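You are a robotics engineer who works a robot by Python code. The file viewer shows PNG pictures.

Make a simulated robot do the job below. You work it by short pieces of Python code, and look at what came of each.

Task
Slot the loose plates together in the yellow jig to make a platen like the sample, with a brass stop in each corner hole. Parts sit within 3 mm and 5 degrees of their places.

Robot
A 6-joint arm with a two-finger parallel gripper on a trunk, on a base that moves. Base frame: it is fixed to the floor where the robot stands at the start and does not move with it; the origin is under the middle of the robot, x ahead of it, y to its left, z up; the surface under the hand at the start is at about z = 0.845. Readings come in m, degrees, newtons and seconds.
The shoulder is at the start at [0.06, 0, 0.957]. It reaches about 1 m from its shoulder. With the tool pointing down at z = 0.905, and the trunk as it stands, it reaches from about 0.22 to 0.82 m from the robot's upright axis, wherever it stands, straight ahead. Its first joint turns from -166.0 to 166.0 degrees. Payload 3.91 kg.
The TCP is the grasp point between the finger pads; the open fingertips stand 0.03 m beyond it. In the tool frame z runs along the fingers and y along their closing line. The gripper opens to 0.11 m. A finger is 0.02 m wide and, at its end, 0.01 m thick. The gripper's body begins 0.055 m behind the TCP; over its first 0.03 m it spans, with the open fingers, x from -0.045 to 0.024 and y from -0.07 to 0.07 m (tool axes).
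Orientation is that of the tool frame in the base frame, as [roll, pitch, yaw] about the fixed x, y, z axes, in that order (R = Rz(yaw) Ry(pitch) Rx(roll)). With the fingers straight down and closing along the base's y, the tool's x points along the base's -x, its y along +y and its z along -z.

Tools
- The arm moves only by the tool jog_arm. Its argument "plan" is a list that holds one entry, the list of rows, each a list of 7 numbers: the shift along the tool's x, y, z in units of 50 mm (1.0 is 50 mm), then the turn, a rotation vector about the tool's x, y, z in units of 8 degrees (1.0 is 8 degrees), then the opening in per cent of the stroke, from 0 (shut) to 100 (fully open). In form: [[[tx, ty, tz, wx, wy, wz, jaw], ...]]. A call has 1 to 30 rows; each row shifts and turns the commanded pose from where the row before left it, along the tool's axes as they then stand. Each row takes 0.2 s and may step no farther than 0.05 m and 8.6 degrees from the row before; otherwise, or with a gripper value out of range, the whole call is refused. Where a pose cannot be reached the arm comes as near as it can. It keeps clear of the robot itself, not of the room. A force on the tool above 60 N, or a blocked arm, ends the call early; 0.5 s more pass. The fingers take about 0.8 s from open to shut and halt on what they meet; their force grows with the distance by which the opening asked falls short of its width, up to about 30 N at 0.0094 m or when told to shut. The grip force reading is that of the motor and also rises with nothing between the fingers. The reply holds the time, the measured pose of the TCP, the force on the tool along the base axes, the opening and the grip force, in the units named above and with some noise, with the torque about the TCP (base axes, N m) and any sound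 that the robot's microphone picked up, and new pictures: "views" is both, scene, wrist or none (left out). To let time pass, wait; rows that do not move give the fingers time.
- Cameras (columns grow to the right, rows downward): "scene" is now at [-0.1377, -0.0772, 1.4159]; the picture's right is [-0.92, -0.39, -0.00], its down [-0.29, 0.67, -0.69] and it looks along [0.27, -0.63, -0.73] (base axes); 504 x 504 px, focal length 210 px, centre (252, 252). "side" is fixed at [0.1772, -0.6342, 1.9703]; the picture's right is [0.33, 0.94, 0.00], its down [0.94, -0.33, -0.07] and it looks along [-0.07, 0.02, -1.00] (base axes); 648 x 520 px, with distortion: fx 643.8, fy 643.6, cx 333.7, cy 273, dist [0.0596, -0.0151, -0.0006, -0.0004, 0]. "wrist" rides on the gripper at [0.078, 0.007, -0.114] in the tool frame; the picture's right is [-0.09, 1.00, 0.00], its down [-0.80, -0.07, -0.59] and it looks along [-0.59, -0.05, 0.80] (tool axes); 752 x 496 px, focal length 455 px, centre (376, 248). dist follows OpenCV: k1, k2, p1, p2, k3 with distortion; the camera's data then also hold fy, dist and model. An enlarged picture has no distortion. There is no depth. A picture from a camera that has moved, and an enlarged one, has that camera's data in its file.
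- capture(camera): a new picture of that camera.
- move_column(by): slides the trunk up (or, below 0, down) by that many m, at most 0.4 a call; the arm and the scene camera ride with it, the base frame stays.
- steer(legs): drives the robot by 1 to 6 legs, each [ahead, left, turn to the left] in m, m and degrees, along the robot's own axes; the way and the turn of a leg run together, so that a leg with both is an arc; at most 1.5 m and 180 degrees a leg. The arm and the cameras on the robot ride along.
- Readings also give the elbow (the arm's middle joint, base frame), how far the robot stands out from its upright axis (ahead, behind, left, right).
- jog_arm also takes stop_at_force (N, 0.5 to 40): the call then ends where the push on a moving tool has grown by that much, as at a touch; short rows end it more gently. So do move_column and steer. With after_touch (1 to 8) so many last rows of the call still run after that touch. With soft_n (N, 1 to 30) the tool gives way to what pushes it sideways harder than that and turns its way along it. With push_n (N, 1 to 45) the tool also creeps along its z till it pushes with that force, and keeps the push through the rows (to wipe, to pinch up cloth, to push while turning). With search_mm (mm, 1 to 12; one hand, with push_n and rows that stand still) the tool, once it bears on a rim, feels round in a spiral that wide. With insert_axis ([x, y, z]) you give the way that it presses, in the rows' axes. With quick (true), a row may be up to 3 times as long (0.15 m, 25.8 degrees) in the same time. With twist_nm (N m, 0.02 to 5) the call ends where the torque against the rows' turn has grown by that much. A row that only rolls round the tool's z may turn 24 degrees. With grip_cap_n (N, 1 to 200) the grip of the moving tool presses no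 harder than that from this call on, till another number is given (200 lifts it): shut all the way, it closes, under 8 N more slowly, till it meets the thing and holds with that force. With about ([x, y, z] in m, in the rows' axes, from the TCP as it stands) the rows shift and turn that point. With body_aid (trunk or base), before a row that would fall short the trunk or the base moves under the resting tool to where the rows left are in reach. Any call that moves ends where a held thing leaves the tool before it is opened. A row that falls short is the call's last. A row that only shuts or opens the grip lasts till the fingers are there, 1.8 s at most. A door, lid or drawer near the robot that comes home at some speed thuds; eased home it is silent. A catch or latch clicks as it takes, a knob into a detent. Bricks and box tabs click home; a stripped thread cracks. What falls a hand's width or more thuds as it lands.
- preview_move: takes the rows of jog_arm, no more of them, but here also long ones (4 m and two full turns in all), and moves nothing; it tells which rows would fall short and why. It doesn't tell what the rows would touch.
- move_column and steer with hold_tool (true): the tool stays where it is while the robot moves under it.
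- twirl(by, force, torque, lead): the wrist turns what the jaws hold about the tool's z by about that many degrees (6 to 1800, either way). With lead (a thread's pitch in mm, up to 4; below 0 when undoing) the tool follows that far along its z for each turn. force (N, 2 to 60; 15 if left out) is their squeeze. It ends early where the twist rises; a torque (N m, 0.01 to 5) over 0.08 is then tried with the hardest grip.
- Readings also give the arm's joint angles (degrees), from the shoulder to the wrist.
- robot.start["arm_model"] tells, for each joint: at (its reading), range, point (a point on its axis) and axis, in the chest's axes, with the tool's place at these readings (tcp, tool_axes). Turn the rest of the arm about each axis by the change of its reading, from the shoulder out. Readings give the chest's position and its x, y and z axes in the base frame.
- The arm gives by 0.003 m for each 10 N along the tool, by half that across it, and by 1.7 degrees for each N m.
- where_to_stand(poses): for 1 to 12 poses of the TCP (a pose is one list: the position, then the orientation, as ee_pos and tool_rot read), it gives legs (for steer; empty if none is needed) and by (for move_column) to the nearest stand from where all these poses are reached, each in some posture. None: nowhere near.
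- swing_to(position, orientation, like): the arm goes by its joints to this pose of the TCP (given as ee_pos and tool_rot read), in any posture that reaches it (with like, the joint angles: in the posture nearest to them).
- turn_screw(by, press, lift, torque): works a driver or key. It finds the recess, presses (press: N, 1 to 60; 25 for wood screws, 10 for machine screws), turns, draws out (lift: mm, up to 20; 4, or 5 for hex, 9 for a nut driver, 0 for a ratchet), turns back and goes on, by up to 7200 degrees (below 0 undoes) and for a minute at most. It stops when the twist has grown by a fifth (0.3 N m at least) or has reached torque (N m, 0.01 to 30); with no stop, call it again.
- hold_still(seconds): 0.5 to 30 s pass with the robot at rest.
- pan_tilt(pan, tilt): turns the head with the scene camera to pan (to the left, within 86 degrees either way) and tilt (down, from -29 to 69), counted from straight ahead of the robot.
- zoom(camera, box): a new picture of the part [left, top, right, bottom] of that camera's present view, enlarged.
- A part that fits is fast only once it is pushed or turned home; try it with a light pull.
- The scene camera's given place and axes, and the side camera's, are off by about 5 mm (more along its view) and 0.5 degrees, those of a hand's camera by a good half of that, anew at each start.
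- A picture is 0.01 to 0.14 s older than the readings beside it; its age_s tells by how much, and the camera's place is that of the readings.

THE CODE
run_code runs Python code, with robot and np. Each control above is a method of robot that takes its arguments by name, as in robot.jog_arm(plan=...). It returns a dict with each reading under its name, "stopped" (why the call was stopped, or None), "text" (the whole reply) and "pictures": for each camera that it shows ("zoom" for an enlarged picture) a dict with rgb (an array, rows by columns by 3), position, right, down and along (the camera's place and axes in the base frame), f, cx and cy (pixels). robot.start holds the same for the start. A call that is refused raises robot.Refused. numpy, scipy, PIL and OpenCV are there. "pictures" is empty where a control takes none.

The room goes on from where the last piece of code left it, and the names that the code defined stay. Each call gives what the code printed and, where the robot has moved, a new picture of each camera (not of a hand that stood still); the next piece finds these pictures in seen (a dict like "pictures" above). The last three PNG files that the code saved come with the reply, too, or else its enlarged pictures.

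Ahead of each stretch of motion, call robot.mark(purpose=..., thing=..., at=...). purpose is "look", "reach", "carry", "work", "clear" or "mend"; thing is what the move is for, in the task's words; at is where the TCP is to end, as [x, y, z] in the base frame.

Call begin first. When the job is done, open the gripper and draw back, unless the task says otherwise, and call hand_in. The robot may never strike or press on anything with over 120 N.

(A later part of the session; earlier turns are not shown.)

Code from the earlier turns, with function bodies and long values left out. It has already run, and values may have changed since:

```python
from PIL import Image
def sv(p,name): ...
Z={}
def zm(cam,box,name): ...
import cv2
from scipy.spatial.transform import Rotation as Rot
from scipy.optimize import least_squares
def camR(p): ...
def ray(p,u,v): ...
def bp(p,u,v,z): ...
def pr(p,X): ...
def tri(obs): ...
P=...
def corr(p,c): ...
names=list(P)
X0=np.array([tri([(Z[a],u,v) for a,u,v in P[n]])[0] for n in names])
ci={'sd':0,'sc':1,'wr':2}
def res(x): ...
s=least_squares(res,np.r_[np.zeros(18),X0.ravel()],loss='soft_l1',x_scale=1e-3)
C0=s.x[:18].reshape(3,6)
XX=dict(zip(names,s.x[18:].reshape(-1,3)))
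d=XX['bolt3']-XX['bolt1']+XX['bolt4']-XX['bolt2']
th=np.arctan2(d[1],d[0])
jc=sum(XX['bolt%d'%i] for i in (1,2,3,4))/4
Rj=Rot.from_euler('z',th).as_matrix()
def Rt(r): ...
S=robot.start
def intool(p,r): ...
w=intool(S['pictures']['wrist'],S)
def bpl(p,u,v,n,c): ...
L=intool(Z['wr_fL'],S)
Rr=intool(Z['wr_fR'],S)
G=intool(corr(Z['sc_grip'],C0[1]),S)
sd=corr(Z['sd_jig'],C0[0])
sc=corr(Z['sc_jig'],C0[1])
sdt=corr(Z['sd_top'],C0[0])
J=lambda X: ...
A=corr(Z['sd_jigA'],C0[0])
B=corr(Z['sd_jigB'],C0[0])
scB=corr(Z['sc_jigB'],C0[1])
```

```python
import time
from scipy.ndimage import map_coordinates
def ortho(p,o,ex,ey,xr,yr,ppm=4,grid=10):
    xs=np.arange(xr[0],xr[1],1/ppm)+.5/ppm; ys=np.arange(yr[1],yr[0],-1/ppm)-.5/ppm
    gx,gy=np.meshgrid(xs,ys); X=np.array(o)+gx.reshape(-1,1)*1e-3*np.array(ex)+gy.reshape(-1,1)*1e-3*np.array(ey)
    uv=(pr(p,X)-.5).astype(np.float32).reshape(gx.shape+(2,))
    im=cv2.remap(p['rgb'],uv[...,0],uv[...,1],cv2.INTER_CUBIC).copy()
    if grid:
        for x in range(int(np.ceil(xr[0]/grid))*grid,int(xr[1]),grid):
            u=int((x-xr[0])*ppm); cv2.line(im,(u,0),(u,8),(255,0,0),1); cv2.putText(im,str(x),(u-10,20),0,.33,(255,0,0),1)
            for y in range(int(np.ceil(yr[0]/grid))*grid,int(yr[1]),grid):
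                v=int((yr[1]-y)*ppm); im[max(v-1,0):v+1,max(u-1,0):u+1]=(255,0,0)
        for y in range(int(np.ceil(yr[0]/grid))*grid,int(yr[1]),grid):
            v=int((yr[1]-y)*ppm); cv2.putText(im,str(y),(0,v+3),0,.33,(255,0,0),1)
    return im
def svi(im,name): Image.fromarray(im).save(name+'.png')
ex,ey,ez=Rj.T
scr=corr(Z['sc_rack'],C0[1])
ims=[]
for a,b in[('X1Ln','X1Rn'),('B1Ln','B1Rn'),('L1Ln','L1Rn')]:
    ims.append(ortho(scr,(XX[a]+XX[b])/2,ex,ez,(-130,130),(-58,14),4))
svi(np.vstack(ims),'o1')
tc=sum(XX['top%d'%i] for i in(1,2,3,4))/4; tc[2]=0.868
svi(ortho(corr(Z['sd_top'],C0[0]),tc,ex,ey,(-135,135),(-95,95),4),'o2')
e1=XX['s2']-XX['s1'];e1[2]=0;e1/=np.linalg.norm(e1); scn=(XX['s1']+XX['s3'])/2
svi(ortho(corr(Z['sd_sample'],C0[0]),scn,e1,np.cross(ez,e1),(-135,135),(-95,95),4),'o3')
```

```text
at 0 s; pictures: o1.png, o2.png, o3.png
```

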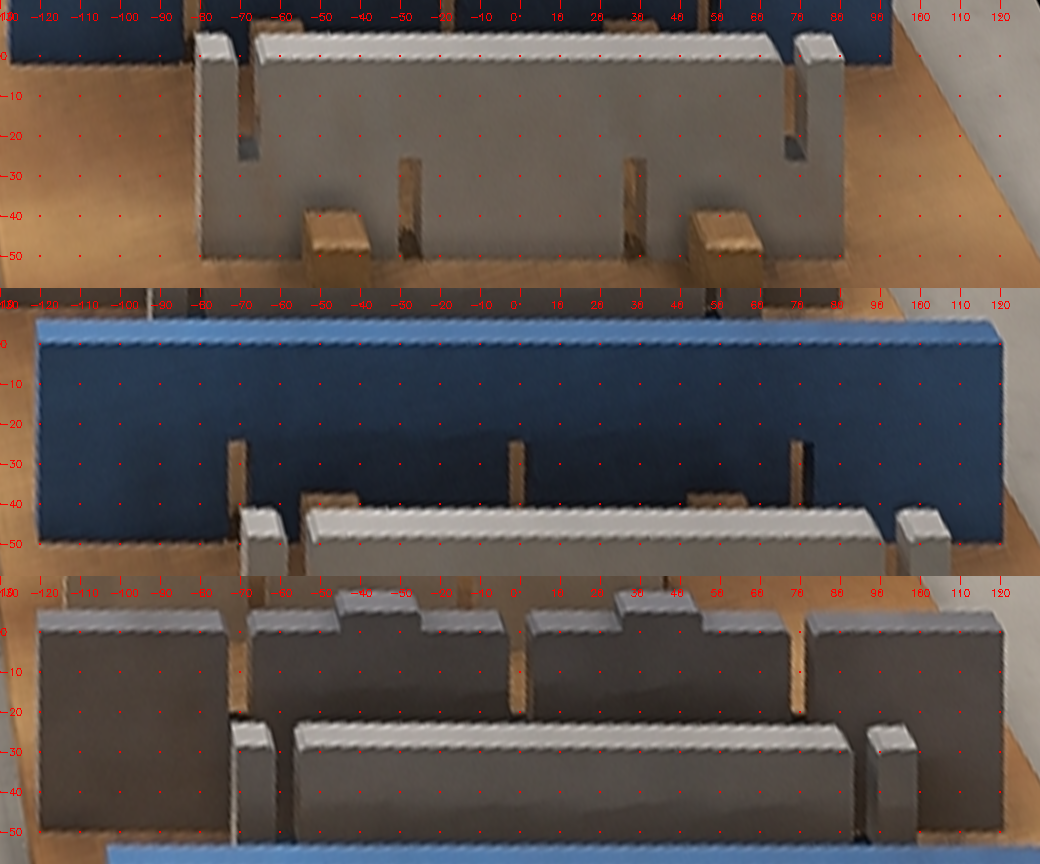

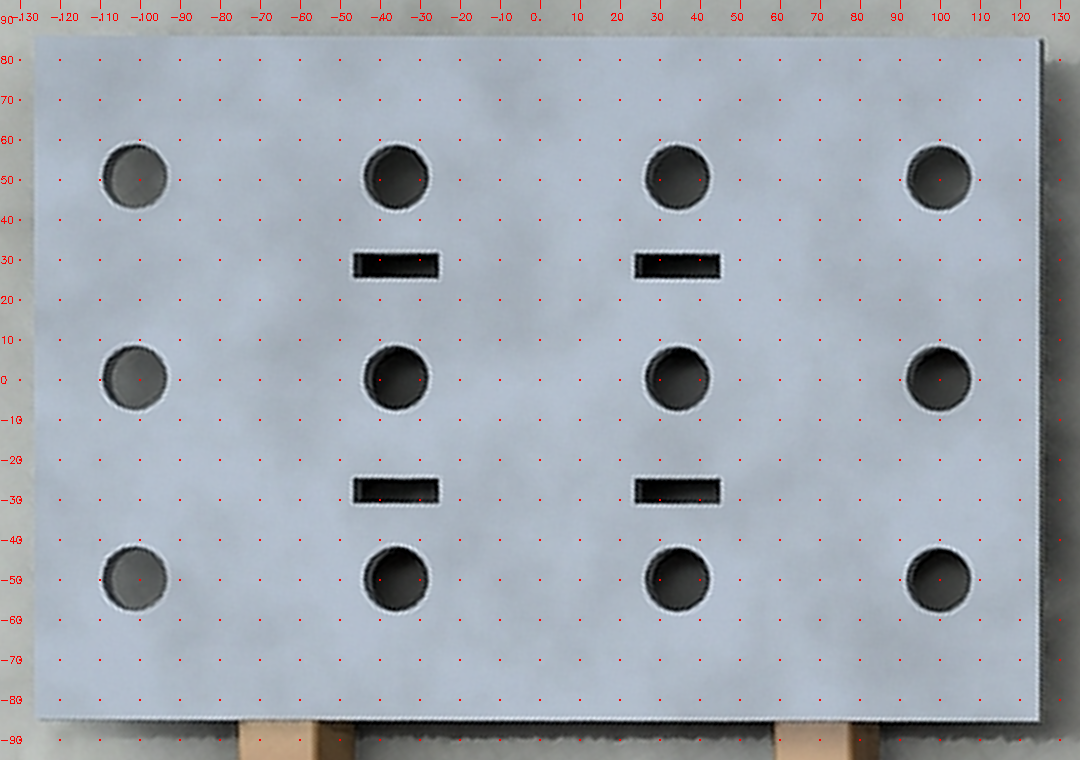

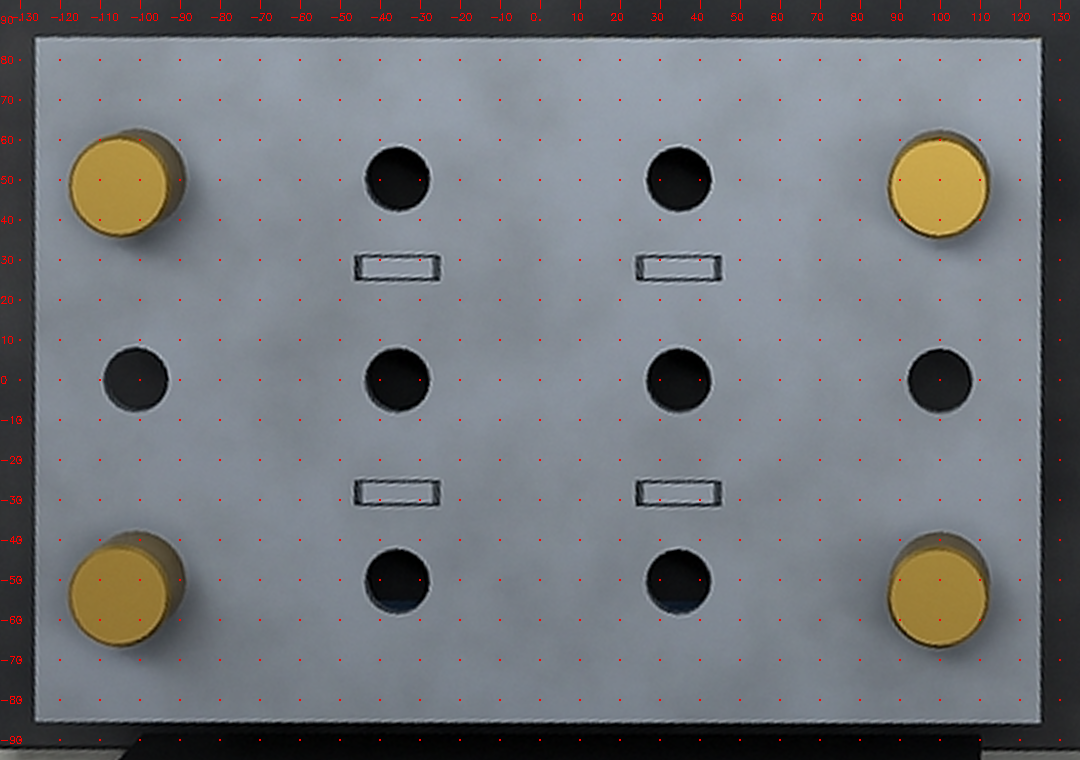

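```python
for i in range(4):
    r=robot.capture(camera='wrist'); print({k:v for k,v in r.items() if k not in('pictures','text')}, r['pictures']['wrist']['position'],r['pictures']['wrist']['along'])
print(r['text'])
import os; print(os.cpu_count(), os.listdir('.')[:5])
```

```text
{'stopped': None, 'taken': ''} [ 0.1496 -0.3676  1.2599] [ 0.5924 -0.0512 -0.804 ]
{'stopped': None, 'taken': ''} [ 0.1496 -0.3676  1.2599] [ 0.5924 -0.0512 -0.804 ]
{'stopped': None, 'taken': ''} [ 0.1496 -0.3676  1.2599] [ 0.5924 -0.0512 -0.804 ]
{'stopped': None, 'taken': ''} [ 0.1496 -0.3676  1.2599] [ 0.5924 -0.0512 -0.804 ]
taken
2 ['o3.png', 'sd_sample.png', 'now.json', 'sd_rack.png', '.link']
at 0 s; pictures: none, as the robot has not moved
```

```python
def plate_model(L,top=(),bot=(),tabs=(),H=50,T=5,sw=5.6,ch=1.5):
    E=[];Bx=[];h=T/2
    def seg(a,b,both=True):
        for y in(-h,h): E.append(((a[0],y,a[1]),(b[0],y,b[1])))
    def cross(x,z): E.append(((x,-h,z),(x,h,z)))
    for z,sl,tb in((H,top,tabs),(0,bot,())):
        cuts=sorted([(s-sw/2-ch,s+sw/2+ch) for s in sl]+[(t-10,t+10) for t in tb]); x=-L/2
        for a,b in cuts: seg((x,z),(a,z)); x=b
        seg((x,z),(L/2,z))
    for x in(-L/2,L/2): seg((x,0),(x,H)); cross(x,H); cross(x,0)
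    for s in top:
        for g in(-1,1): seg((s+g*sw/2,H/2+1),(s+g*sw/2,H-3))
    for s in bot:
        for g in(-1,1): seg((s+g*sw/2,3),(s+g*sw/2,H/2-1))
    for t in tabs: seg((t-8,H+5),(t+8,H+5)); Bx.append((t-10,t+10,-h,h,H,H+5))
    for z0,z1,sl in((H/2,H,top),(0,H/2,bot)):
        x=-L/2
        for s in sorted(sl): Bx.append((x,s-sw/2,-h,h,z0,z1)); x=s+sw/2
        Bx.append((x,L/2,-h,h,z0,z1))
    return dict(E=np.array(E)*1e-3,B=np.array(Bx)*1e-3)
def rect(x0,x1,y0,y1,z): return [((x0,y0,z),(x1,y0,z)),((x1,y0,z),(x1,y1,z)),((x1,y1,z),(x0,y1,z)),((x0,y1,z),(x0,y0,z))]
def circ(x,y,z,r,n=16):
    a=np.linspace(0,2*np.pi,n+1); r=r/np.cos(np.pi/n)
    return [((x+r*np.cos(a[i]),y+r*np.sin(a[i]),z),(x+r*np.cos(a[i+1]),y+r*np.sin(a[i+1]),z)) for i in range(n)]
def top_model():
    E=rect(-125,125,-85,85,5)
    for x in(-100,-35,35,100):
        for y in(-50,0,50): E+=circ(x,y,5,8)
    for x in(-35,35):
        for y in(-28,28): E+=rect(x-10.5,x+10.5,y-3,y+3,5)
    return dict(E=np.array(E)*1e-3,B=np.array([(-125,125,-85,85,0,5)])*1e-3)
def jig_model(hp=20,g=2.8,w=7,c=2,x0=88,x1=120.3,x2=128):
    E=[];Bx=[]
    for sx in(-1,1):
        for yc in(-28,28):
            for sy in(-1,1):
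                yi=yc+sy*g;yo=yc+sy*(g+w)
                for y,z,xa,xb in((yi,hp-c,x0+1,x1-1),(yi+sy*c,hp,x0+c+1,x1),(yo-sy*c,hp,x0+c+1,x2-c-1),(yo,hp-c,x0+1,x2-1),(yo,0,x0+1,x2-1)):
                    E.append(((sx*xa,y,z),(sx*xb,y,z)))
                E.append(((sx*x0,yi,hp-c),(sx*x0,yo,hp-c)))
                for x,y in((x0,yi),(x0,yo),(x2,yo)): E.append(((sx*x,y,1),(sx*x,y,hp-c-1)))
                Bx.append((*sorted((sx*x0,sx*x2)),*sorted((yi,yo)),0,hp-c))
                Bx.append((*sorted((sx*(x0+c),sx*(x2-c))),*sorted((yi+sy*c,yo-sy*c)),0,hp))
            E.append(((sx*x1,yc-g,hp-c),(sx*x1,yc+g,hp-c)))
            E.append(((sx*x2,yc-g-w,hp-c),(sx*x2,yc+g+w,hp-c)))
            E.append(((sx*(x2-c),yc-g-w+c,hp),(sx*(x2-c),yc+g+w-c,hp)))
            Bx.append((*sorted((sx*x1,sx*x2)),yc-g,yc+g,0,hp-c)); Bx.append((*sorted((sx*(x1+c),sx*(x2-c))),yc-g-c,yc+g+c,0,hp))
    return dict(E=np.array(E)*1e-3,B=np.array(Bx)*1e-3)
MOD={'L':plate_model(240,top=(-70,0,70),tabs=(-35,35)),'X':plate_model(160,top=(-68,68),bot=(-28,28)),'B':plate_model(240,bot=(-70,0,70)),'T':top_model(),'J':jig_model()}
jo=jc.copy(); jo[2]=0.869
svi(np.vstack([ortho(A,jo,ex,ey,(-135,-80),(12,44),16,5),ortho(B,jo,ex,ey,(80,135),(12,44),16,5)]),'o1')
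svi(ortho(scB,jo+ey*.0378,ex,ez,(80,135),(-25,20),16,5),'o2')
svi(ortho(corr(Z['wr_a'],C0[2]),(XX['X3Ln']+XX['X3Rn'])/2,(XX['X3Rn']-XX['X3Ln'])/.1608,ez,(-90,0),(-55,15),10,5),'o3')
```

```text
at 0 s; pictures: o1.png, o2.png, o3.png
```

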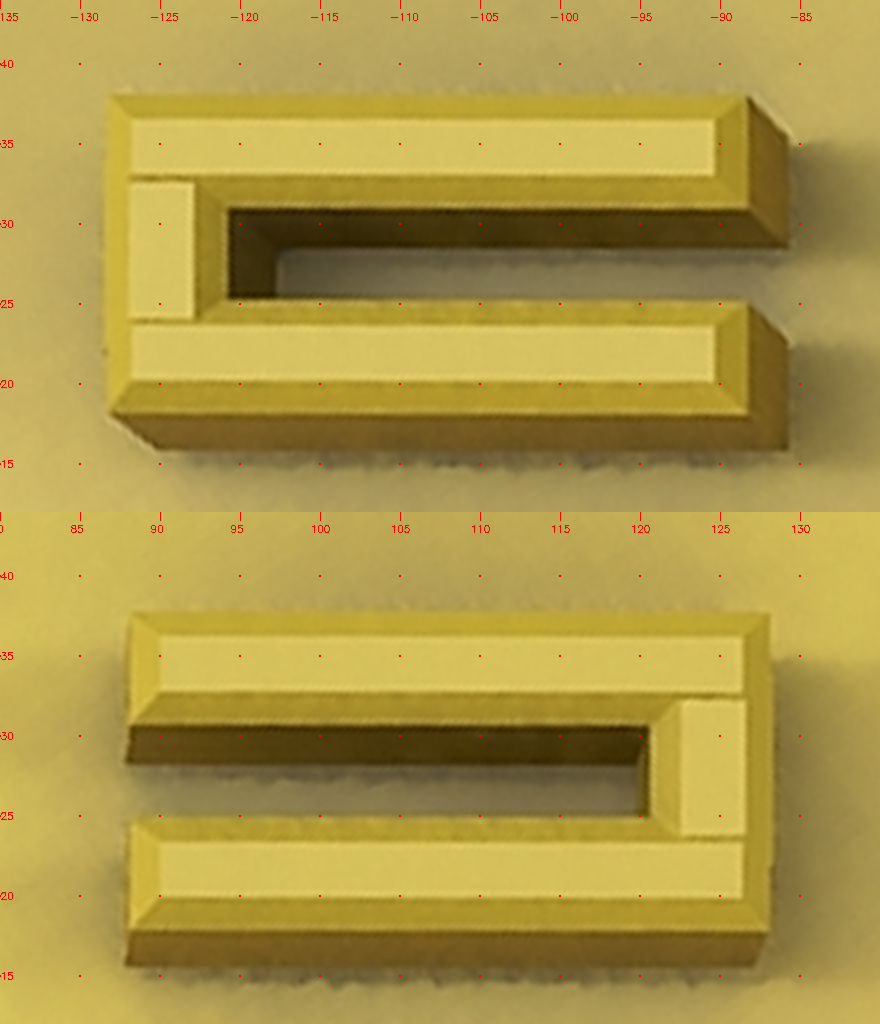

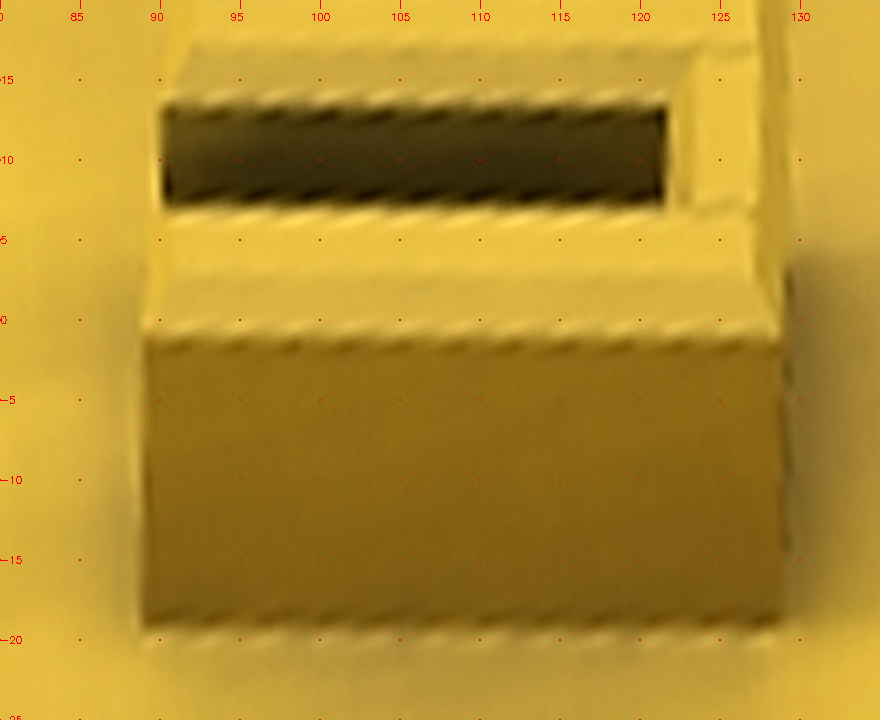

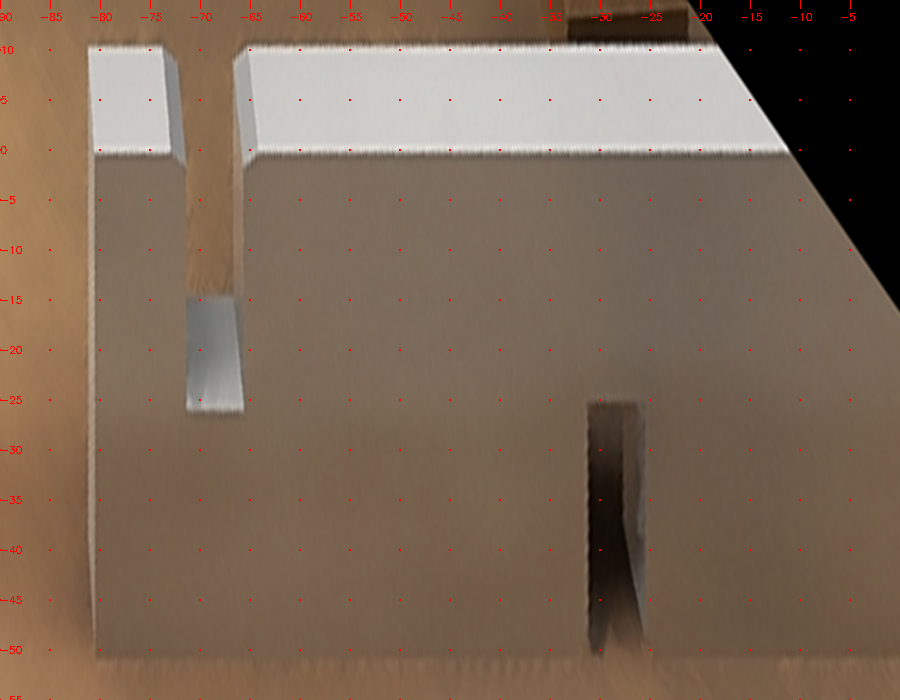

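```python
MOD['J']=jig_model(hp=20,g=2.85,w=7,c=1.8,x0=87.8,x1=120.35,x2=127.8)
def T4(R,t):
    T=np.eye(4);T[:3,:3]=R;T[:3,3]=t;return T
def dT(c): return T4(Rot.from_rotvec(c[3:]).as_matrix(),c[:3])
def ap(T,X): return X@T[:3,:3].T+T[:3,3]
inv=np.linalg.inv
def Rz(deg): return Rot.from_euler('z',deg,degrees=True).as_matrix()
def camT(p): return T4(camR(p),p['position'])
def toolT(r): return T4(Rt(r),r['ee_pos'])
def gripB(gap):
    g=gap/2; b=[(-.047,.026,-.075,.075,-.25,-.05),(.03,.10,-.02,.035,-.14,-.119)]
    for s in(-1,1):
        b.append((-.0115,.0115,*sorted((s*(g-.001),s*(g+.011))),0,.0315)); b.append((-.0115,.0115,*sorted((s*(g-.001),s*(g+.016))),-.055,.006)); b.append((-.014,.014,*sorted((s*(g-.001),s*(g+.02))),-.055,-.036))
    return np.array(b)
def hit(o,X,T,Bx,eps=2e-4):
    Ti=inv(T);o=ap(Ti,o[None])[0];D=ap(Ti,X)-o;n=np.linalg.norm(D,axis=1);D=D/n[:,None];D[np.abs(D)<1e-9]=1e-9
    lo=Bx[:,[0,2,4]]+3e-5;hi=Bx[:,[1,3,5]]-3e-5
    t1=(lo[None]-o)/D[:,None];t2=(hi[None]-o)/D[:,None]
    tn=np.minimum(t1,t2).max(2);tf=np.maximum(t1,t2).min(2)
    return ((tn<tf)&(tn>0.004)&(tn<n[:,None]+1e-3*0)).any(1)
# state: V[name]=4x4 ; views: dict(cam=key, pics=[...], objs={posekey:model}, tool=T, gap=, id=)
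V={'sd':dT(C0[0]),'sc':dT(C0[1]),'wr':dT(C0[2])}
def vcam(v,V):
    T=camT(v['pics'][0])@V[v['cam']]
    if v['id'] in V: T=T@V[v['id']]
    return T
def prj(p,Tc,X):
    c=ap(inv(Tc),X); return np.c_[p['cx']+p['f']*c[:,0]/c[:,2],p['cy']+p['f']*c[:,1]/c[:,2]],c[:,2]
def samples(m,step=.002):
    if 'S' not in m:
        Ps=[];Ds=[]
        for a,b in m['E']:
            l=np.linalg.norm(b-a);n=max(1,int(l/step)); 
            if .0045<l<.0065: t=np.array([.25,.42,.58,.75])
            else: t=(np.arange(n)+.5)/n
            Ps.append(a+t[:,None]*(b-a));Ds.append(np.tile((b-a)/l,(len(t),1)))
        m['S']=(np.vstack(Ps),np.vstack(Ds))
    return m['S']
def measure(v,V,rng_mm,only=None,thr=4):
    Tc=vcam(v,V);o=Tc[:3,3];out=[]
    for k,mn in v['objs'].items():
        if only and k not in only: continue
        if len(MOD[mn]['E'])==0: continue
        Pm,Dm=samples(MOD[mn]);X=ap(V[k],Pm);vis=np.ones(len(X),bool)
        for k2,m2 in v['objs'].items(): vis&=~hit(o,X,V[k2],MOD[m2]['B'])
        vis&=~hit(o,X,v['tool'],gripB(v['gap']))
        done=np.zeros(len(X),bool)
        for p in sorted(v['pics'],key=lambda p:-p['f']):
            h,w=p['rgb'].shape[:2];uv,z=prj(p,Tc,X);uv2,_=prj(p,Tc,ap(V[k],Pm+Dm*1e-3))
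            t=uv2-uv;tl=np.linalg.norm(t,axis=1);t/=tl[:,None]+1e-9;nn=np.c_[-t[:,1],t[:,0]]
            ok=vis&~done&(z>.03)&(uv[:,0]>8)&(uv[:,0]<w-8)&(uv[:,1]>8)&(uv[:,1]<h-8)&(tl>.2e-3*p['f']/z)
            if not ok.any(): continue
            done|=ok
            K=max(2.0,rng_mm*1e-3*p['f']/np.median(z[ok]));s=np.arange(-K-1.5,K+1.51,.5)
            if 'fl' not in p: p['fl']=cv2.GaussianBlur(p['rgb'],(0,0),.7)
            im=p['fl'].astype(np.float32);prof=0
            for a in(-2,-1,0,1,2):
                q=(uv[ok][:,None]+nn[ok][:,None]*s[None,:,None]+a*t[ok][:,None]-.5).astype(np.float32)
                prof=prof+cv2.remap(im,q[...,0],q[...,1],cv2.INTER_LINEAR,borderMode=cv2.BORDER_REPLICATE)/5
            g=np.linalg.norm(prof[:,2:]-prof[:,:-2],axis=2);ss=s[1:-1]
            pk=np.zeros_like(g,bool);pk[:,1:-1]=(g[:,1:-1]>=g[:,:-2])&(g[:,1:-1]>g[:,2:])
            sc=np.where(pk&(g>thr),np.sqrt(g)*np.exp(-.5*(ss/(K*.7))**2),0);i=sc.argmax(1);r_=np.arange(len(i));good=sc[r_,i]>0
            i=np.clip(i,1,len(ss)-2);a,b,c=g[r_,i-1],g[r_,i],g[r_,i+1];d=ss[i]+.5*.5*(a-c)/np.minimum(a-2*b+c,-1e-6)
            if good.any():
                out.append(dict(v=v,k=k,p=p,P=Pm[ok][good],n=nn[ok][good],q=(uv[ok]+nn[ok]*d[:,None])[good],w=np.clip(b[good]/20,.25,1)))
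    return out
PRI={'sd':(np.eye(4),[.003,.003,.005]+[.005]*3),'sc':(np.eye(4),[.003,.003,.005]+[.005]*3),'wr':(np.eye(4),[.002,.002,.003]+[.003]*3)}
def mres(m,V):
    uv,_=prj(m['p'],vcam(m['v'],V),ap(V[m['k']],m['P'])); return ((uv-m['q'])*m['n']).sum(1)
def lg(T): return np.r_[T[:3,3],Rot.from_matrix(T[:3,:3]).as_rotvec()]
EXTRA=[]
def solve(M,V,free,iters=4,sig=1.5):
    ix={k:i*6 for i,k in enumerate(free)};N=6*len(free)
    for it in range(iters):
        H=np.eye(N)*1e2;g=np.zeros(N)
        terms=[((lambda V,m=m:mres(m,V)),[m['k'],m['v']['cam'],m['v']['id']],m['w']) for m in M]
        terms+=[((lambda V,k=k:lg(inv(PRI[k][0])@V[k])/np.array(PRI[k][1])),[k],None) for k in free if k in PRI]
        terms+=[(f,ks,None) for f,ks in EXTRA]
        for f,ks,w in terms:
            ks=[k for k in ks if k in ix]
            if not ks: continue
            r=f(V);Jm=[];id_=[]
            for k in ks:
                T=V[k]
                for j in range(6):
                    V[k]=T@DTS[j];Jm.append((f(V)-r)/1e-6);id_.append(ix[k]+j)
                V[k]=T
            Jm=np.array(Jm).T;W=np.ones(len(r)) if w is None else w/(1+(r/.7)**2)/sig**2
            H[np.ix_(id_,id_)]+=Jm.T@(Jm*W[:,None]);g[id_]+=Jm.T@(W*r)
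        dx=-np.linalg.solve(H,g)
        for k in free: V[k]=V[k]@dT(dx[ix[k]:ix[k]+6])
    sd_=np.sqrt(np.diag(inv(H)));return {k:sd_[ix[k]:ix[k]+6] for k in free}
DTS=[dT(np.eye(6)[j]*1e-6) for j in range(6)]
def fit(views,free,rngs=(2,1.2,.7,.5),only=None,verb=True):
    for rg in rngs:
        M=[m for v in views for m in measure(v,V,rg,only)];sd_=solve(M,V,free,3)
    if verb:
        for v in views:
            r=[mres(m,V) for m in M if m['v'] is v]
            if r: r=np.concatenate(r);print(v['id'],len(r),'med|r| %.2f'%np.median(np.abs(r)),'inl %.2f'%(np.abs(r)<1).mean())
    return M,sd_
def draw(v,p,only=None):
    im=p['rgb'].copy();Tc=vcam(v,V)
    for k,mn in v['objs'].items():
        if only and k not in only or len(MOD[mn]['E'])==0: continue
        X=ap(V[k],samples(MOD[mn])[0]);vis=~hit(Tc[:3,3],X,v['tool'],gripB(v['gap']))
        for k2,m2 in v['objs'].items(): vis&=~hit(Tc[:3,3],X,V[k2],MOD[m2]['B'])
        uv,z=prj(p,Tc,X[vis])
        for (a,b),zz in zip(uv,z):
            if zz>0 and 0<=a<im.shape[1] and 0<=b<im.shape[0]: cv2.circle(im,(int((a-.5)*16),int((b-.5)*16)),12,(255,0,0),-1,cv2.LINE_AA,4)
    return im
def show(k,ref=None):
    T=V[k] if isinstance(k,str) else k
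    if ref is not None: T=inv(V[ref] if isinstance(ref,str) else ref)@T
    return '%s mm %s deg'%((T[:3,3]*1000).round(2),Rot.from_matrix(T[:3,:3]).as_euler('xyz',degrees=True).round(2))
thd=np.degrees(th)
for n in('X1','B1','X2','L1','X3','B2'):
    a,b=XX[n+'Ln'],XX[n+'Rn'];yw=np.degrees(np.arctan2(*(b-a)[1::-1]));V[n]=T4(Rz(yw),(a+b)/2-ey*.0025);V[n][2,3]=.8468
V['L2']=T4(Rz(thd),XX['L2Rf']-ex*.1205+ey*.0025);V['L2'][2,3]=.8468
sdC=corr(Z['sd_rackC'],C0[0]);a,b=bp(sdC,72,76,.8968),bp(sdC,613,464,.8968);V['L2']=T4(Rz(np.degrees(np.arctan2(*(b-a)[1::-1]))),(a+b)/2-[0,0,.05])
V['J']=T4(Rj,[jc[0],jc[1],.850]);V['T']=T4(Rj,tc-[0,0,.005])
world={'X1':'X','B1':'B','X2':'X','L1':'L','X3':'X','B2':'B','L2':'L','J':'J','T':'T'}
def mosaic(cam,box,z):
    W,H={'wrist':(752,496),'side':(648,520),'scene':(504,504)}[cam];w,h=W/z,H/z;out=[]
    nx=max(1,int(np.ceil((box[2]-box[0]-w)/(w*.93)))+1);ny=max(1,int(np.ceil((box[3]-box[1]-h)/(h*.93)))+1)
    for y in np.linspace(box[1],max(box[1],box[3]-h),ny):
        for x in np.linspace(box[0],max(box[0],box[2]-w),nx):
            x=min(x,W-w);y=min(y,H-h)
            out.append(robot.zoom(camera=cam,box=[int(x),int(y),int(x+w),int(y+h)])['pictures']['zoom'])
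    return out
VW={}
def view(id,cam,box,z,r,objs=None,key=None):
    v=dict(id=id,cam=key or {'wrist':'wr','side':'sd','scene':'sc'}[cam],pics=mosaic(cam,box,z),objs=dict(objs or world),tool=toolT(r),gap=r['finger_gap'])
    W,H={'wrist':(752,496),'side':(648,520),'scene':(504,504)}[cam]
    v['full']=robot.zoom(camera=cam,box=[0,0,W,H])['pictures']['zoom'] if cam=='side' else robot.capture(camera=cam)['pictures'][cam]
    VW[id]=v;return v
t0=time.time()
view('w0','wrist',[170,0,540,310],3,S);view('d0','side',[90,25,600,480],4,S);view('c0','scene',[108,215,392,300],5,S)
print(time.time()-t0,[len(v['pics']) for v in VW.values()])
```

```text
21.446117401123047 [4, 16, 3]
at 0 s; pictures: 052_zoom.png, 053_zoom.png, 054_zoom.png
```

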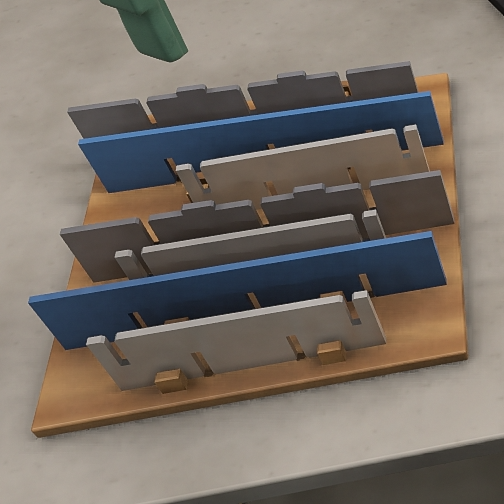

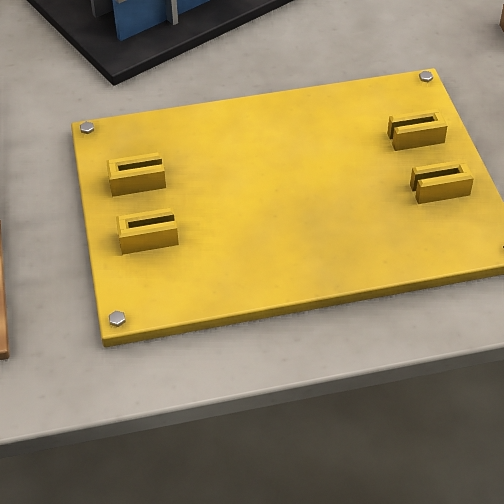

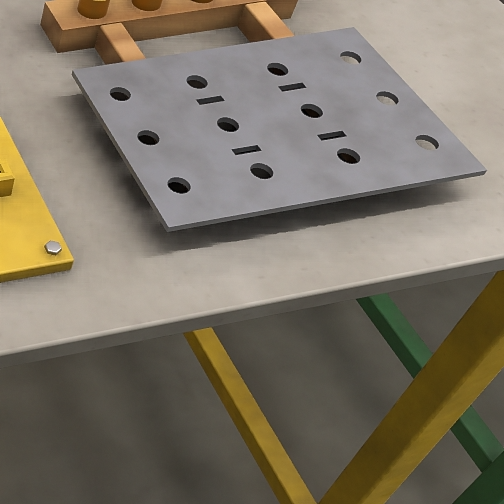

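```python
def level(k,s=.0005): EXTRA.append(((lambda V,k=k:V[k][:2,2]/s),[k]))
EXTRA.clear()
for k in world: level(k,.0003 if k in 'JT' else .003)
t0=time.time()
M,sd_=fit(list(VW.values()),['sd','sc','wr']+list(world))
print(time.time()-t0)
for k in('sd','sc','wr'): print(k,show(k),sd_[k])
print('J',show('J'))
for k in world: print(k,show(k,'J'))
svi(draw(VW['w0'],Z['wr_rack']),'o1');svi(draw(VW['d0'],Z['sd_jigB']),'o2');svi(draw(VW['d0'],Z['sd_rack']),'o3')
```

```text
w0 2773 med|r| 0.17 inl 0.96
d0 3619 med|r| 0.12 inl 0.97
c0 4030 med|r| 0.12 inl 0.97
1.0368309020996094
sd [0.01 0.22 4.28] mm [-0.27  0.08 -0.08] deg [0.0017 0.0018 0.002  0.0009 0.0008 0.0022]
sc [ 1.5  -0.28  1.76] mm [-0.22  0.14  0.08] deg [0.0017 0.0016 0.002  0.0008 0.0015 0.0016]
wr [ 0.57  0.81 -0.92] mm [-0.18 -0.23 -0.15] deg [0.0015 0.0015 0.002  0.001  0.0015 0.0018]
J [  50.63 -571.24  852.25] mm [ 0.    0.   35.58] deg
X1 [339.82  79.96  -2.02] mm [ 0.01 -0.02  0.01] deg
B1 [339.79  39.95  -2.06] mm [-0.02  0.02  0.01] deg
X2 [334.54  13.6   -2.07] mm [ 0.03 -0.02  0.24] deg
L1 [332.17 -14.14  -2.12] mm [ 0.02 -0.01  0.01] deg
X3 [306.89 -60.3   -2.04] mm [ 0.02 -0.02  2.05] deg
B2 [336.25 -98.06  -2.05] mm [-0.02  0.01 -0.52] deg
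L2 [ 350.04 -135.35   -2.3 ] mm [-0.14  0.02 -0.32] deg
J [0. 0. 0.] mm [ 0.  0. -0.] deg
T [-339.84   20.     13.11] mm [ 0.   -0.01 -0.01] deg
at 0 s; pictures: o1.png, o2.png, o3.png
```

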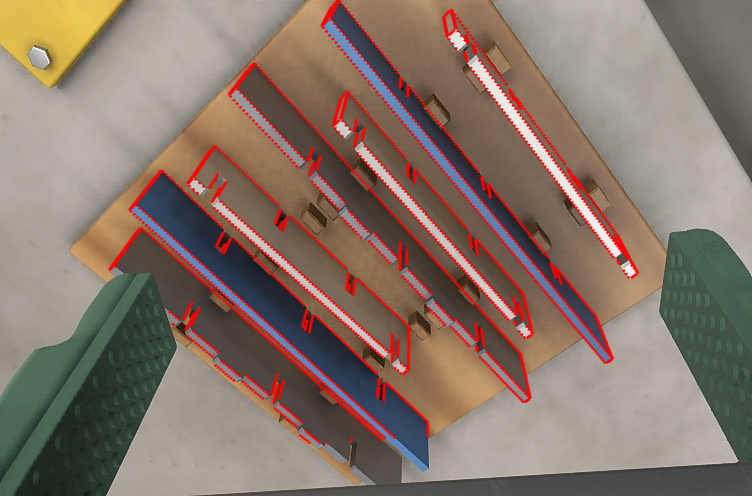

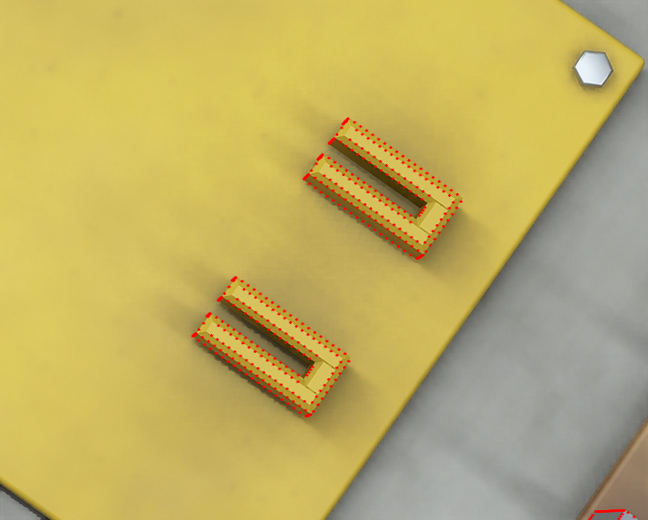

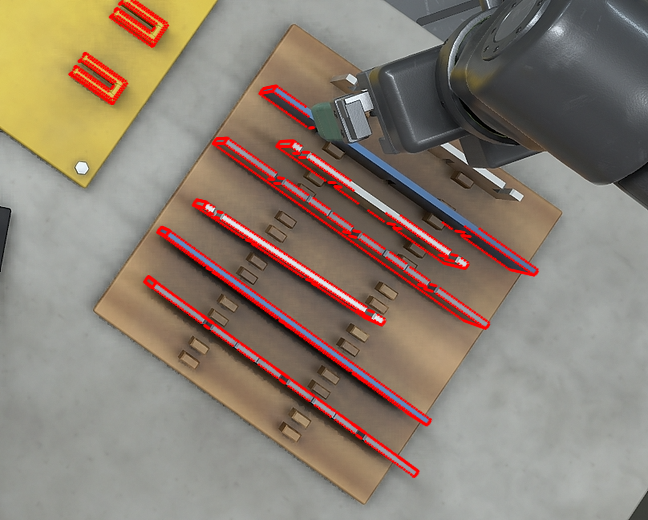

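```python
from scipy.spatial.transform import Slerp
LOG=[]
ST=dict(r=S,jaw=100.0)
def note(r):
    ST['r']=r
    c=r['pictures'].get('wrist') or robot.capture(camera='wrist')['pictures']['wrist']
    ST['cam']=camT(c);LOG.append((toolT(r),ST['cam'],r));return r
note(S)
def mount():
    Ts=[inv(a)@b for a,b,_ in LOG];return T4(Rot.from_matrix([T[:3,:3] for T in Ts]).mean().as_matrix(),np.mean([T[:3,3] for T in Ts],0))
def cur(): return ST['cam']@inv(mount())
def lerp(A,B,t): return T4(A[:3,:3]@Rot.from_rotvec(t*Rot.from_matrix(A[:3,:3].T@B[:3,:3]).as_rotvec()).as_matrix(),A[:3,3]*(1-t)+B[:3,3]*t)
def path(W,blend=.03,vmax=.04,wmax=7.0,acc=.014,vs=None):
    # W: poses; rounded corners; vs: max step (m per row) on each leg
    n=len(W)-1;vs=vs or [vmax]*n;bl=blend if isinstance(blend,(list,tuple)) else [blend]*(n-1)
    Ls=[max(np.linalg.norm(W[i+1][:3,3]-W[i][:3,3]),1e-5) for i in range(n)];D=[W[0]];lim=[vs[0]]
    for i in range(n):
        a=0 if i==0 else min(bl[i-1]/Ls[i],.5 if i<n-1 else .95);b=1 if i==n-1 else 1-min(bl[i]/Ls[i],.5 if i>0 else .95)
        for t in np.linspace(a,b,40)[1:]: D.append(lerp(W[i],W[i+1],t));lim.append(vs[i])
        if i<n-1:
            A=lerp(W[i],W[i+1],b);C=lerp(W[i+1],W[i+2],min(bl[i]/Ls[i+1],.5 if i+1<n-1 else .95))
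            for t in np.linspace(0,1,25)[1:]: D.append(lerp(lerp(A,W[i+1],t),lerp(W[i+1],C,t),t));lim.append(max(vs[i],vs[i+1]))
    ds=np.array([max(np.linalg.norm(B[:3,3]-A[:3,3]),np.degrees(np.linalg.norm(lg(inv(A)@B)[3:]))/wmax*vmax,1e-7) for A,B in zip(D[:-1],D[1:])])
    v=np.array(lim,float);v[0]=v[-1]=min(.002,min(vs))
    for i in range(1,len(v)): v[i]=min(v[i],np.sqrt(v[i-1]**2+2*acc*ds[i-1]))
    for i in range(len(v)-2,-1,-1): v[i]=min(v[i],np.sqrt(v[i+1]**2+2*acc*ds[i]))
    t=np.r_[0,np.cumsum(ds/((v[1:]+v[:-1])/2))];N=max(1,int(np.ceil(t[-1])));out=[]
    for tt in np.linspace(0,t[-1],N+1)[1:]:
        f=np.interp(tt,t,np.arange(len(t)));i=min(int(f),len(D)-2);out.append(lerp(D[i],D[i+1],f-i))
    return out
def rows_of(T0,Ps,jaws):
    rows=[]
    for T,j in zip(Ps,jaws):
        d=lg(inv(T0)@T);rows.append([float(x) for x in np.r_[d[:3]/.05,np.degrees(d[3:])/8,j]]);T0=T
    return rows
def brief(r): print({k:r[k] for k in r if k in('stopped','time','ee_pos','tool_rot','force','ft_torque','finger_gap','grip_force','joint angles') or 'sound' in k or 'mean' in k})
def jog(rows,**kw):
    r=robot.jog_arm(plan=[rows],**kw);ST['jaw']=rows[-1][6];note(r);brief(r);return r
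def plan(W,jaw=None,jr=(0,1),T0=None,j0=None,**kw):
    T0=cur() if T0 is None else T0;Ps=path([T0]+list(W),**kw);j0=ST['jaw'] if j0 is None else j0;jaw=j0 if jaw is None else jaw
    js=np.interp(np.arange(1,len(Ps)+1)/len(Ps),jr,[j0,jaw]);return rows_of(T0,Ps,js)
def up(T,h): T=T.copy();T[2,3]+=h;return T
DOWN=np.diag([-1.,1,-1])
def gpose(k,x=0,z=.056): 
    T=V[k]@T4(DOWN,[x,0,z]);yw=np.degrees(np.arctan2(V[k][1,0],V[k][0,0]));T[:3,:3]=Rz(yw)@DOWN;return T
rows=plan([up(gpose('L1'),.10),up(gpose('L1'),.045)],jaw=16.4,jr=(0,.7),blend=.05)
print(len(rows),robot.preview_move(plan=[rows])['text'])
robot.mark(purpose='reach',thing='first tabbed long plate',at=gpose('L1')[:3,3].tolist())
tgt=up(gpose('L1'),.045)
r=jog(rows);print(r['text'])
print(show(tgt));print(show(cur()))
for a,b,_ in LOG: print(show(inv(a)@b))
```

```text
9 every row is in reach
{'stopped': None, 'time': 2.8, 'ee_pos': [0.3297, -0.3898, 0.9507], 'tool_rot': [179.9, -0.1, -144.2], 'force': [-0.1, 0.1, 0.2], 'ft_torque': [0.01, 0.0, 0.0], 'finger_gap': 0.0178, 'grip_force': 0.0, 'joint angles': [47.2, 29.0, 0.0, 86.8, -0.2, 64.2, -82.9]}
time: 2.8
ee_pos: [0.3297, -0.3898, 0.9507]
tool_rot: [179.9, -0.1, -144.2]
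force: [-0.1, 0.1, 0.2]
ft_torque: [0.01, 0.0, 0.0]
finger_gap: 0.0178
grip_force: 0.0
joint angles: [47.2, 29.0, 0.0, 86.8, -0.2, 64.2, -82.9]
elbow: [0.1711, -0.1215, 1.3574]
joints allow a turn about the tool's z of: [250.0, -90.0]
trunk travel left (down, up): [-0.372, 0.168]
robot x, y, heading: [-0.0018, -0.0016, 0.0]
stands out: [0.434, 0.28, 0.28, 0.45]
chest position: [0.0004, -0.0004, 0.9572]
chest axes: [[1.0, 0.0, -0.0004], [0.0, 1.0, 0.0012], [0.0004, -0.0012, 1.0]]
head pan, tilt: [-66.9, 46.6]
[ 329.02 -389.48  951.1 ] mm [-180.      0.   -144.41] deg
[ 329.51 -389.39  951.31] mm [ 179.88   -0.15 -144.28] deg
[  78.71    8.26 -111.99] mm [-36.5   -0.02  94.95] deg
[  78.32    9.32 -113.35] mm [-36.4    0.    95.12] deg
at 3 s; pictures: scene, wrist, side
```

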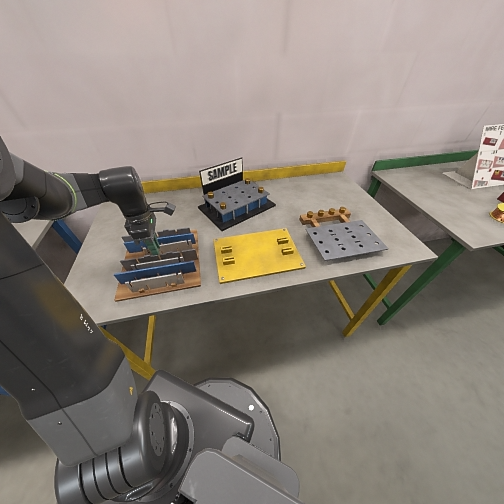

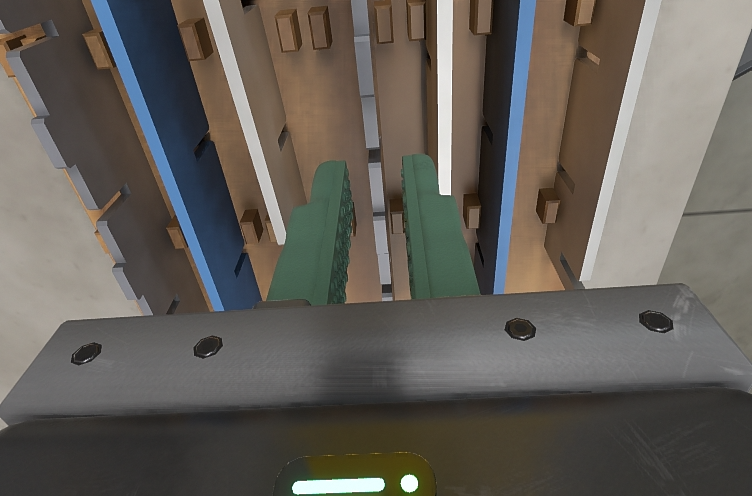

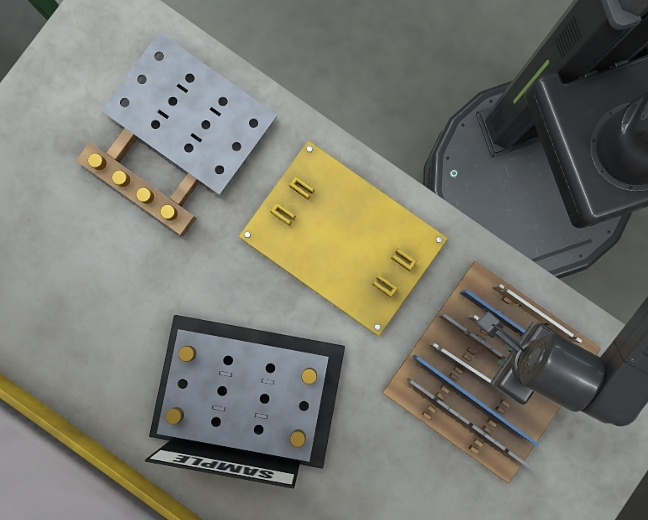

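```python
v=view('w1','wrist',[20,0,680,310],2.5,r)
V['w1']=np.eye(4);PRI['w1']=(np.eye(4),[.01]*3+[.02]*3)
M,sd_=fit([v],['w1'],rngs=(3,2,1,.5,.3))
print('w1',show('w1'))
p=robot.zoom(camera='wrist',box=[255,140,505,305])['pictures']['zoom'];Z['f1']=p
svi(draw(v,v['full']),'o1');sv(p,'o2.png')
p=robot.zoom(camera='wrist',box=[312,145,438,228])['pictures']['zoom'];Z['f2']=p;sv(p,'o3.png')
```

```text
w1 1240 med|r| 0.27 inl 0.97
w1 [-0.7  -0.37  0.53] mm [-0.08  0.01 -0.05] deg
at 3 s; pictures: o1.png, o2.png, o3.png
```

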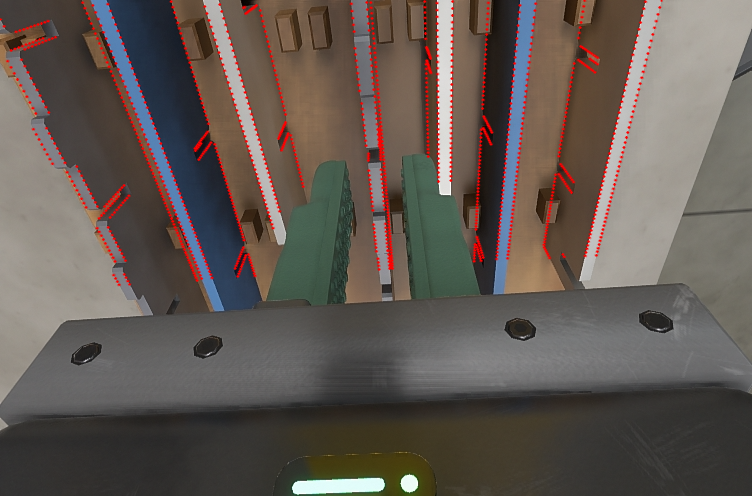

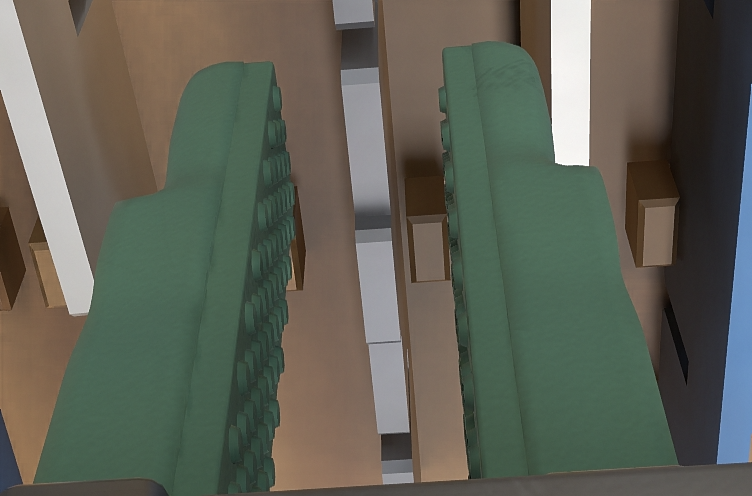

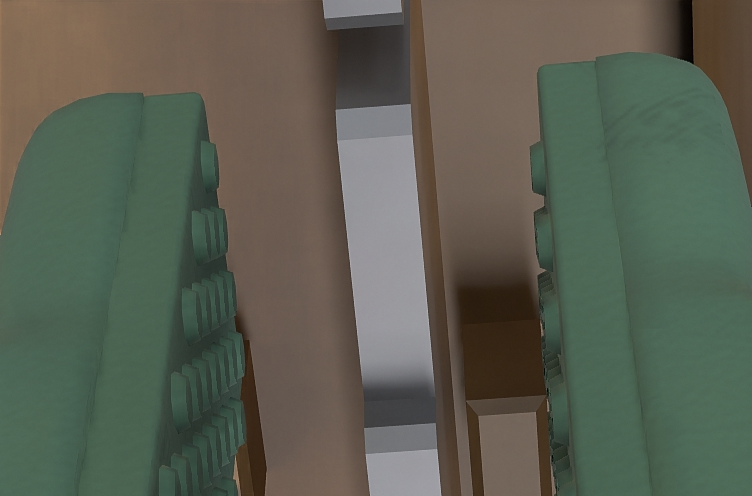

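```python
Mn=mount()
FP=[('wr_fL',.1101,-1,1,458.5,57),('wr_fL',.1101,-1,-1,504,188),('wr_fR',.1101,1,1,139,43.5),('wr_fR',.1101,1,-1,120.5,186),('f2',.0179,-1,1,203,91.5),('f2',.0179,1,1,537,66)]
FL=[('wr_fL',.1101,-1,-1,376,453),('wr_fL',.1101,-1,1,210,463),('wr_fR',.1101,1,-1,263,455),('wr_fR',.1101,1,1,410,445),('f1',.0179,-1,1,223,490),('f1',.0179,1,1,480,478)]
def fres(x):
    Tc=Mn@dT(x[:6]);e,wx=x[6:8];o=[]
    for n,g,s,sx,u,v_ in FP: o+=list((prj(Z[n],Tc,np.array([[sx*wx,s*(g/2+e),.03]]))[0][0]-[u+.5,v_+.5])/1.5)
    for n,g,s,sx,u,v_ in FL:
        q=prj(Z[n],Tc,np.array([[sx*wx,s*(g/2+e),.03],[sx*wx,s*(g/2+e),-.03]]))[0];t=q[1]-q[0];t/=np.linalg.norm(t);d=np.array([u+.5,v_+.5])-q[0];o.append((t[0]*d[1]-t[1]*d[0])/2.5)
    return np.r_[o,x[:6]/([.002,.002,.003]+[.003]*3),(e-.0009)/.0003,(wx-.01)/.0005]
s=least_squares(fres,np.r_[np.zeros(6),.0009,.01],x_scale=1e-3);print(s.x*1000,s.fun.round(1))
HE=Mn@dT(s.x[:6]);print(show(HE),show(dT(s.x[:6])))
def vtool(v): return vcam(v,V)@inv(HE)
print('vision tool',show(vtool(VW['w1'])),'\nread',show(toolT(r)))
print('w0 vision',show(vtool(VW['w0'])),'\nread',show(toolT(S)))
print('rel L1',show(vtool(VW['w1']),'L1'))
```

```text
[-1.6496  1.1739 -0.6961 -4.1727 -1.5834 -2.3612  0.6659  9.7336] [ 1.3  0.3 -0.5 -0.5  0.2 -0.1 -0.4  0.7  0.   0.4 -0.9 -0.1  0.3 -0.2  0.4  0.8 -1.2  1.3 -0.8  0.6 -0.2 -1.4 -0.5 -0.8 -0.8 -0.5]
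[  78.13    7.1  -113.92] mm [-36.69  -0.16  94.98] deg [-1.65  1.17 -0.7 ] mm [-0.24 -0.09 -0.14] deg
vision tool [ 328.58 -388.52  950.67] mm [-179.98   -0.14 -144.31] deg 
read [ 329.7 -389.8  950.7] mm [ 179.9   -0.1 -144.2] deg
w0 vision [ 227.84 -374.32 1147.17] mm [-179.97   -0.02  179.92] deg 
read [ 228.3 -375.8 1147.9] mm [179.9   0.  179.9] deg
rel L1 [  0.21   1.05 100.56] mm [-179.96   -0.14 -179.9 ] deg
at 3 s; pictures: none, as the robot has not moved
```

```python
now=vtool(VW['w1']);g=gpose('L1')
rows=plan([g],T0=now,vmax=.02,acc=.008)
rows+=[[0,0,0,0,0,0,16.4],[0,0,0,0,0,0,0],[0,0,0,0,0,0,0]]
r=jog(rows)
NV=[2]
def wview(guess,r,box=(20,0,730,310),z=2.5,objs=None,held=None,rngs=(3,2,1,.5,.3),free=()):
    id='w%d'%NV[0];NV[0]+=1
    v=view(id,'wrist',list(box),z,r,objs)
    V[id]=inv(camT(v['pics'][0])@V['wr'])@guess@HE;PRI[id]=(V[id].copy(),[.002]*3+[.004]*3)
    v['tool']=guess
    fit([v],[id]+list(free),rngs=rngs);v['tool']=vtool(v)
    print(id,'vision',show(v['tool']),'| read-vision',((toolT(r)[:3,3]-v['tool'][:3,3])*1000).round(1));return v
V['L1o']=V['L1'].copy();EXTRA[:]=[e for e in EXTRA if e[1]!=['L1']]
v=wview(g,r,free=['L1'])
print('target',show(g));print('L1 moved',show('L1','L1o'));print('in hand',show('L1',v['tool']))
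svi(draw(v,v['full']),'o1')
```

```text
{'stopped': None, 'time': 5.0, 'ee_pos': [0.3299, -0.3892, 0.9054], 'tool_rot': [179.9, -0.2, -144.2], 'force': [0.7, -0.6, -0.2], 'mean force': [0.06, -0.24, -0.13], 'ft_torque': [-0.03, 0.01, -0.04], 'finger_gap': 0.0048, 'grip_force': 29.7, 'joint angles': [47.2, 32.7, 0.0, 89.6, -0.2, 57.8, -82.9]}
w2 780 med|r| 0.29 inl 0.98
w2 vision [ 328.84 -388.59  906.41] mm [ 179.95   -0.16 -144.34] deg | read-vision [ 1.1 -0.6 -1. ]
target [ 329.02 -389.48  906.1 ] mm [-180.      0.   -144.41] deg
L1 moved [1.41 0.98 1.86] mm [ 0.09 -0.17  0.03] deg
in hand [-1.19  0.11 54.44] mm [-179.94    0.33 -179.96] deg
at 5 s; pictures: scene, wrist, side, o1.png
```

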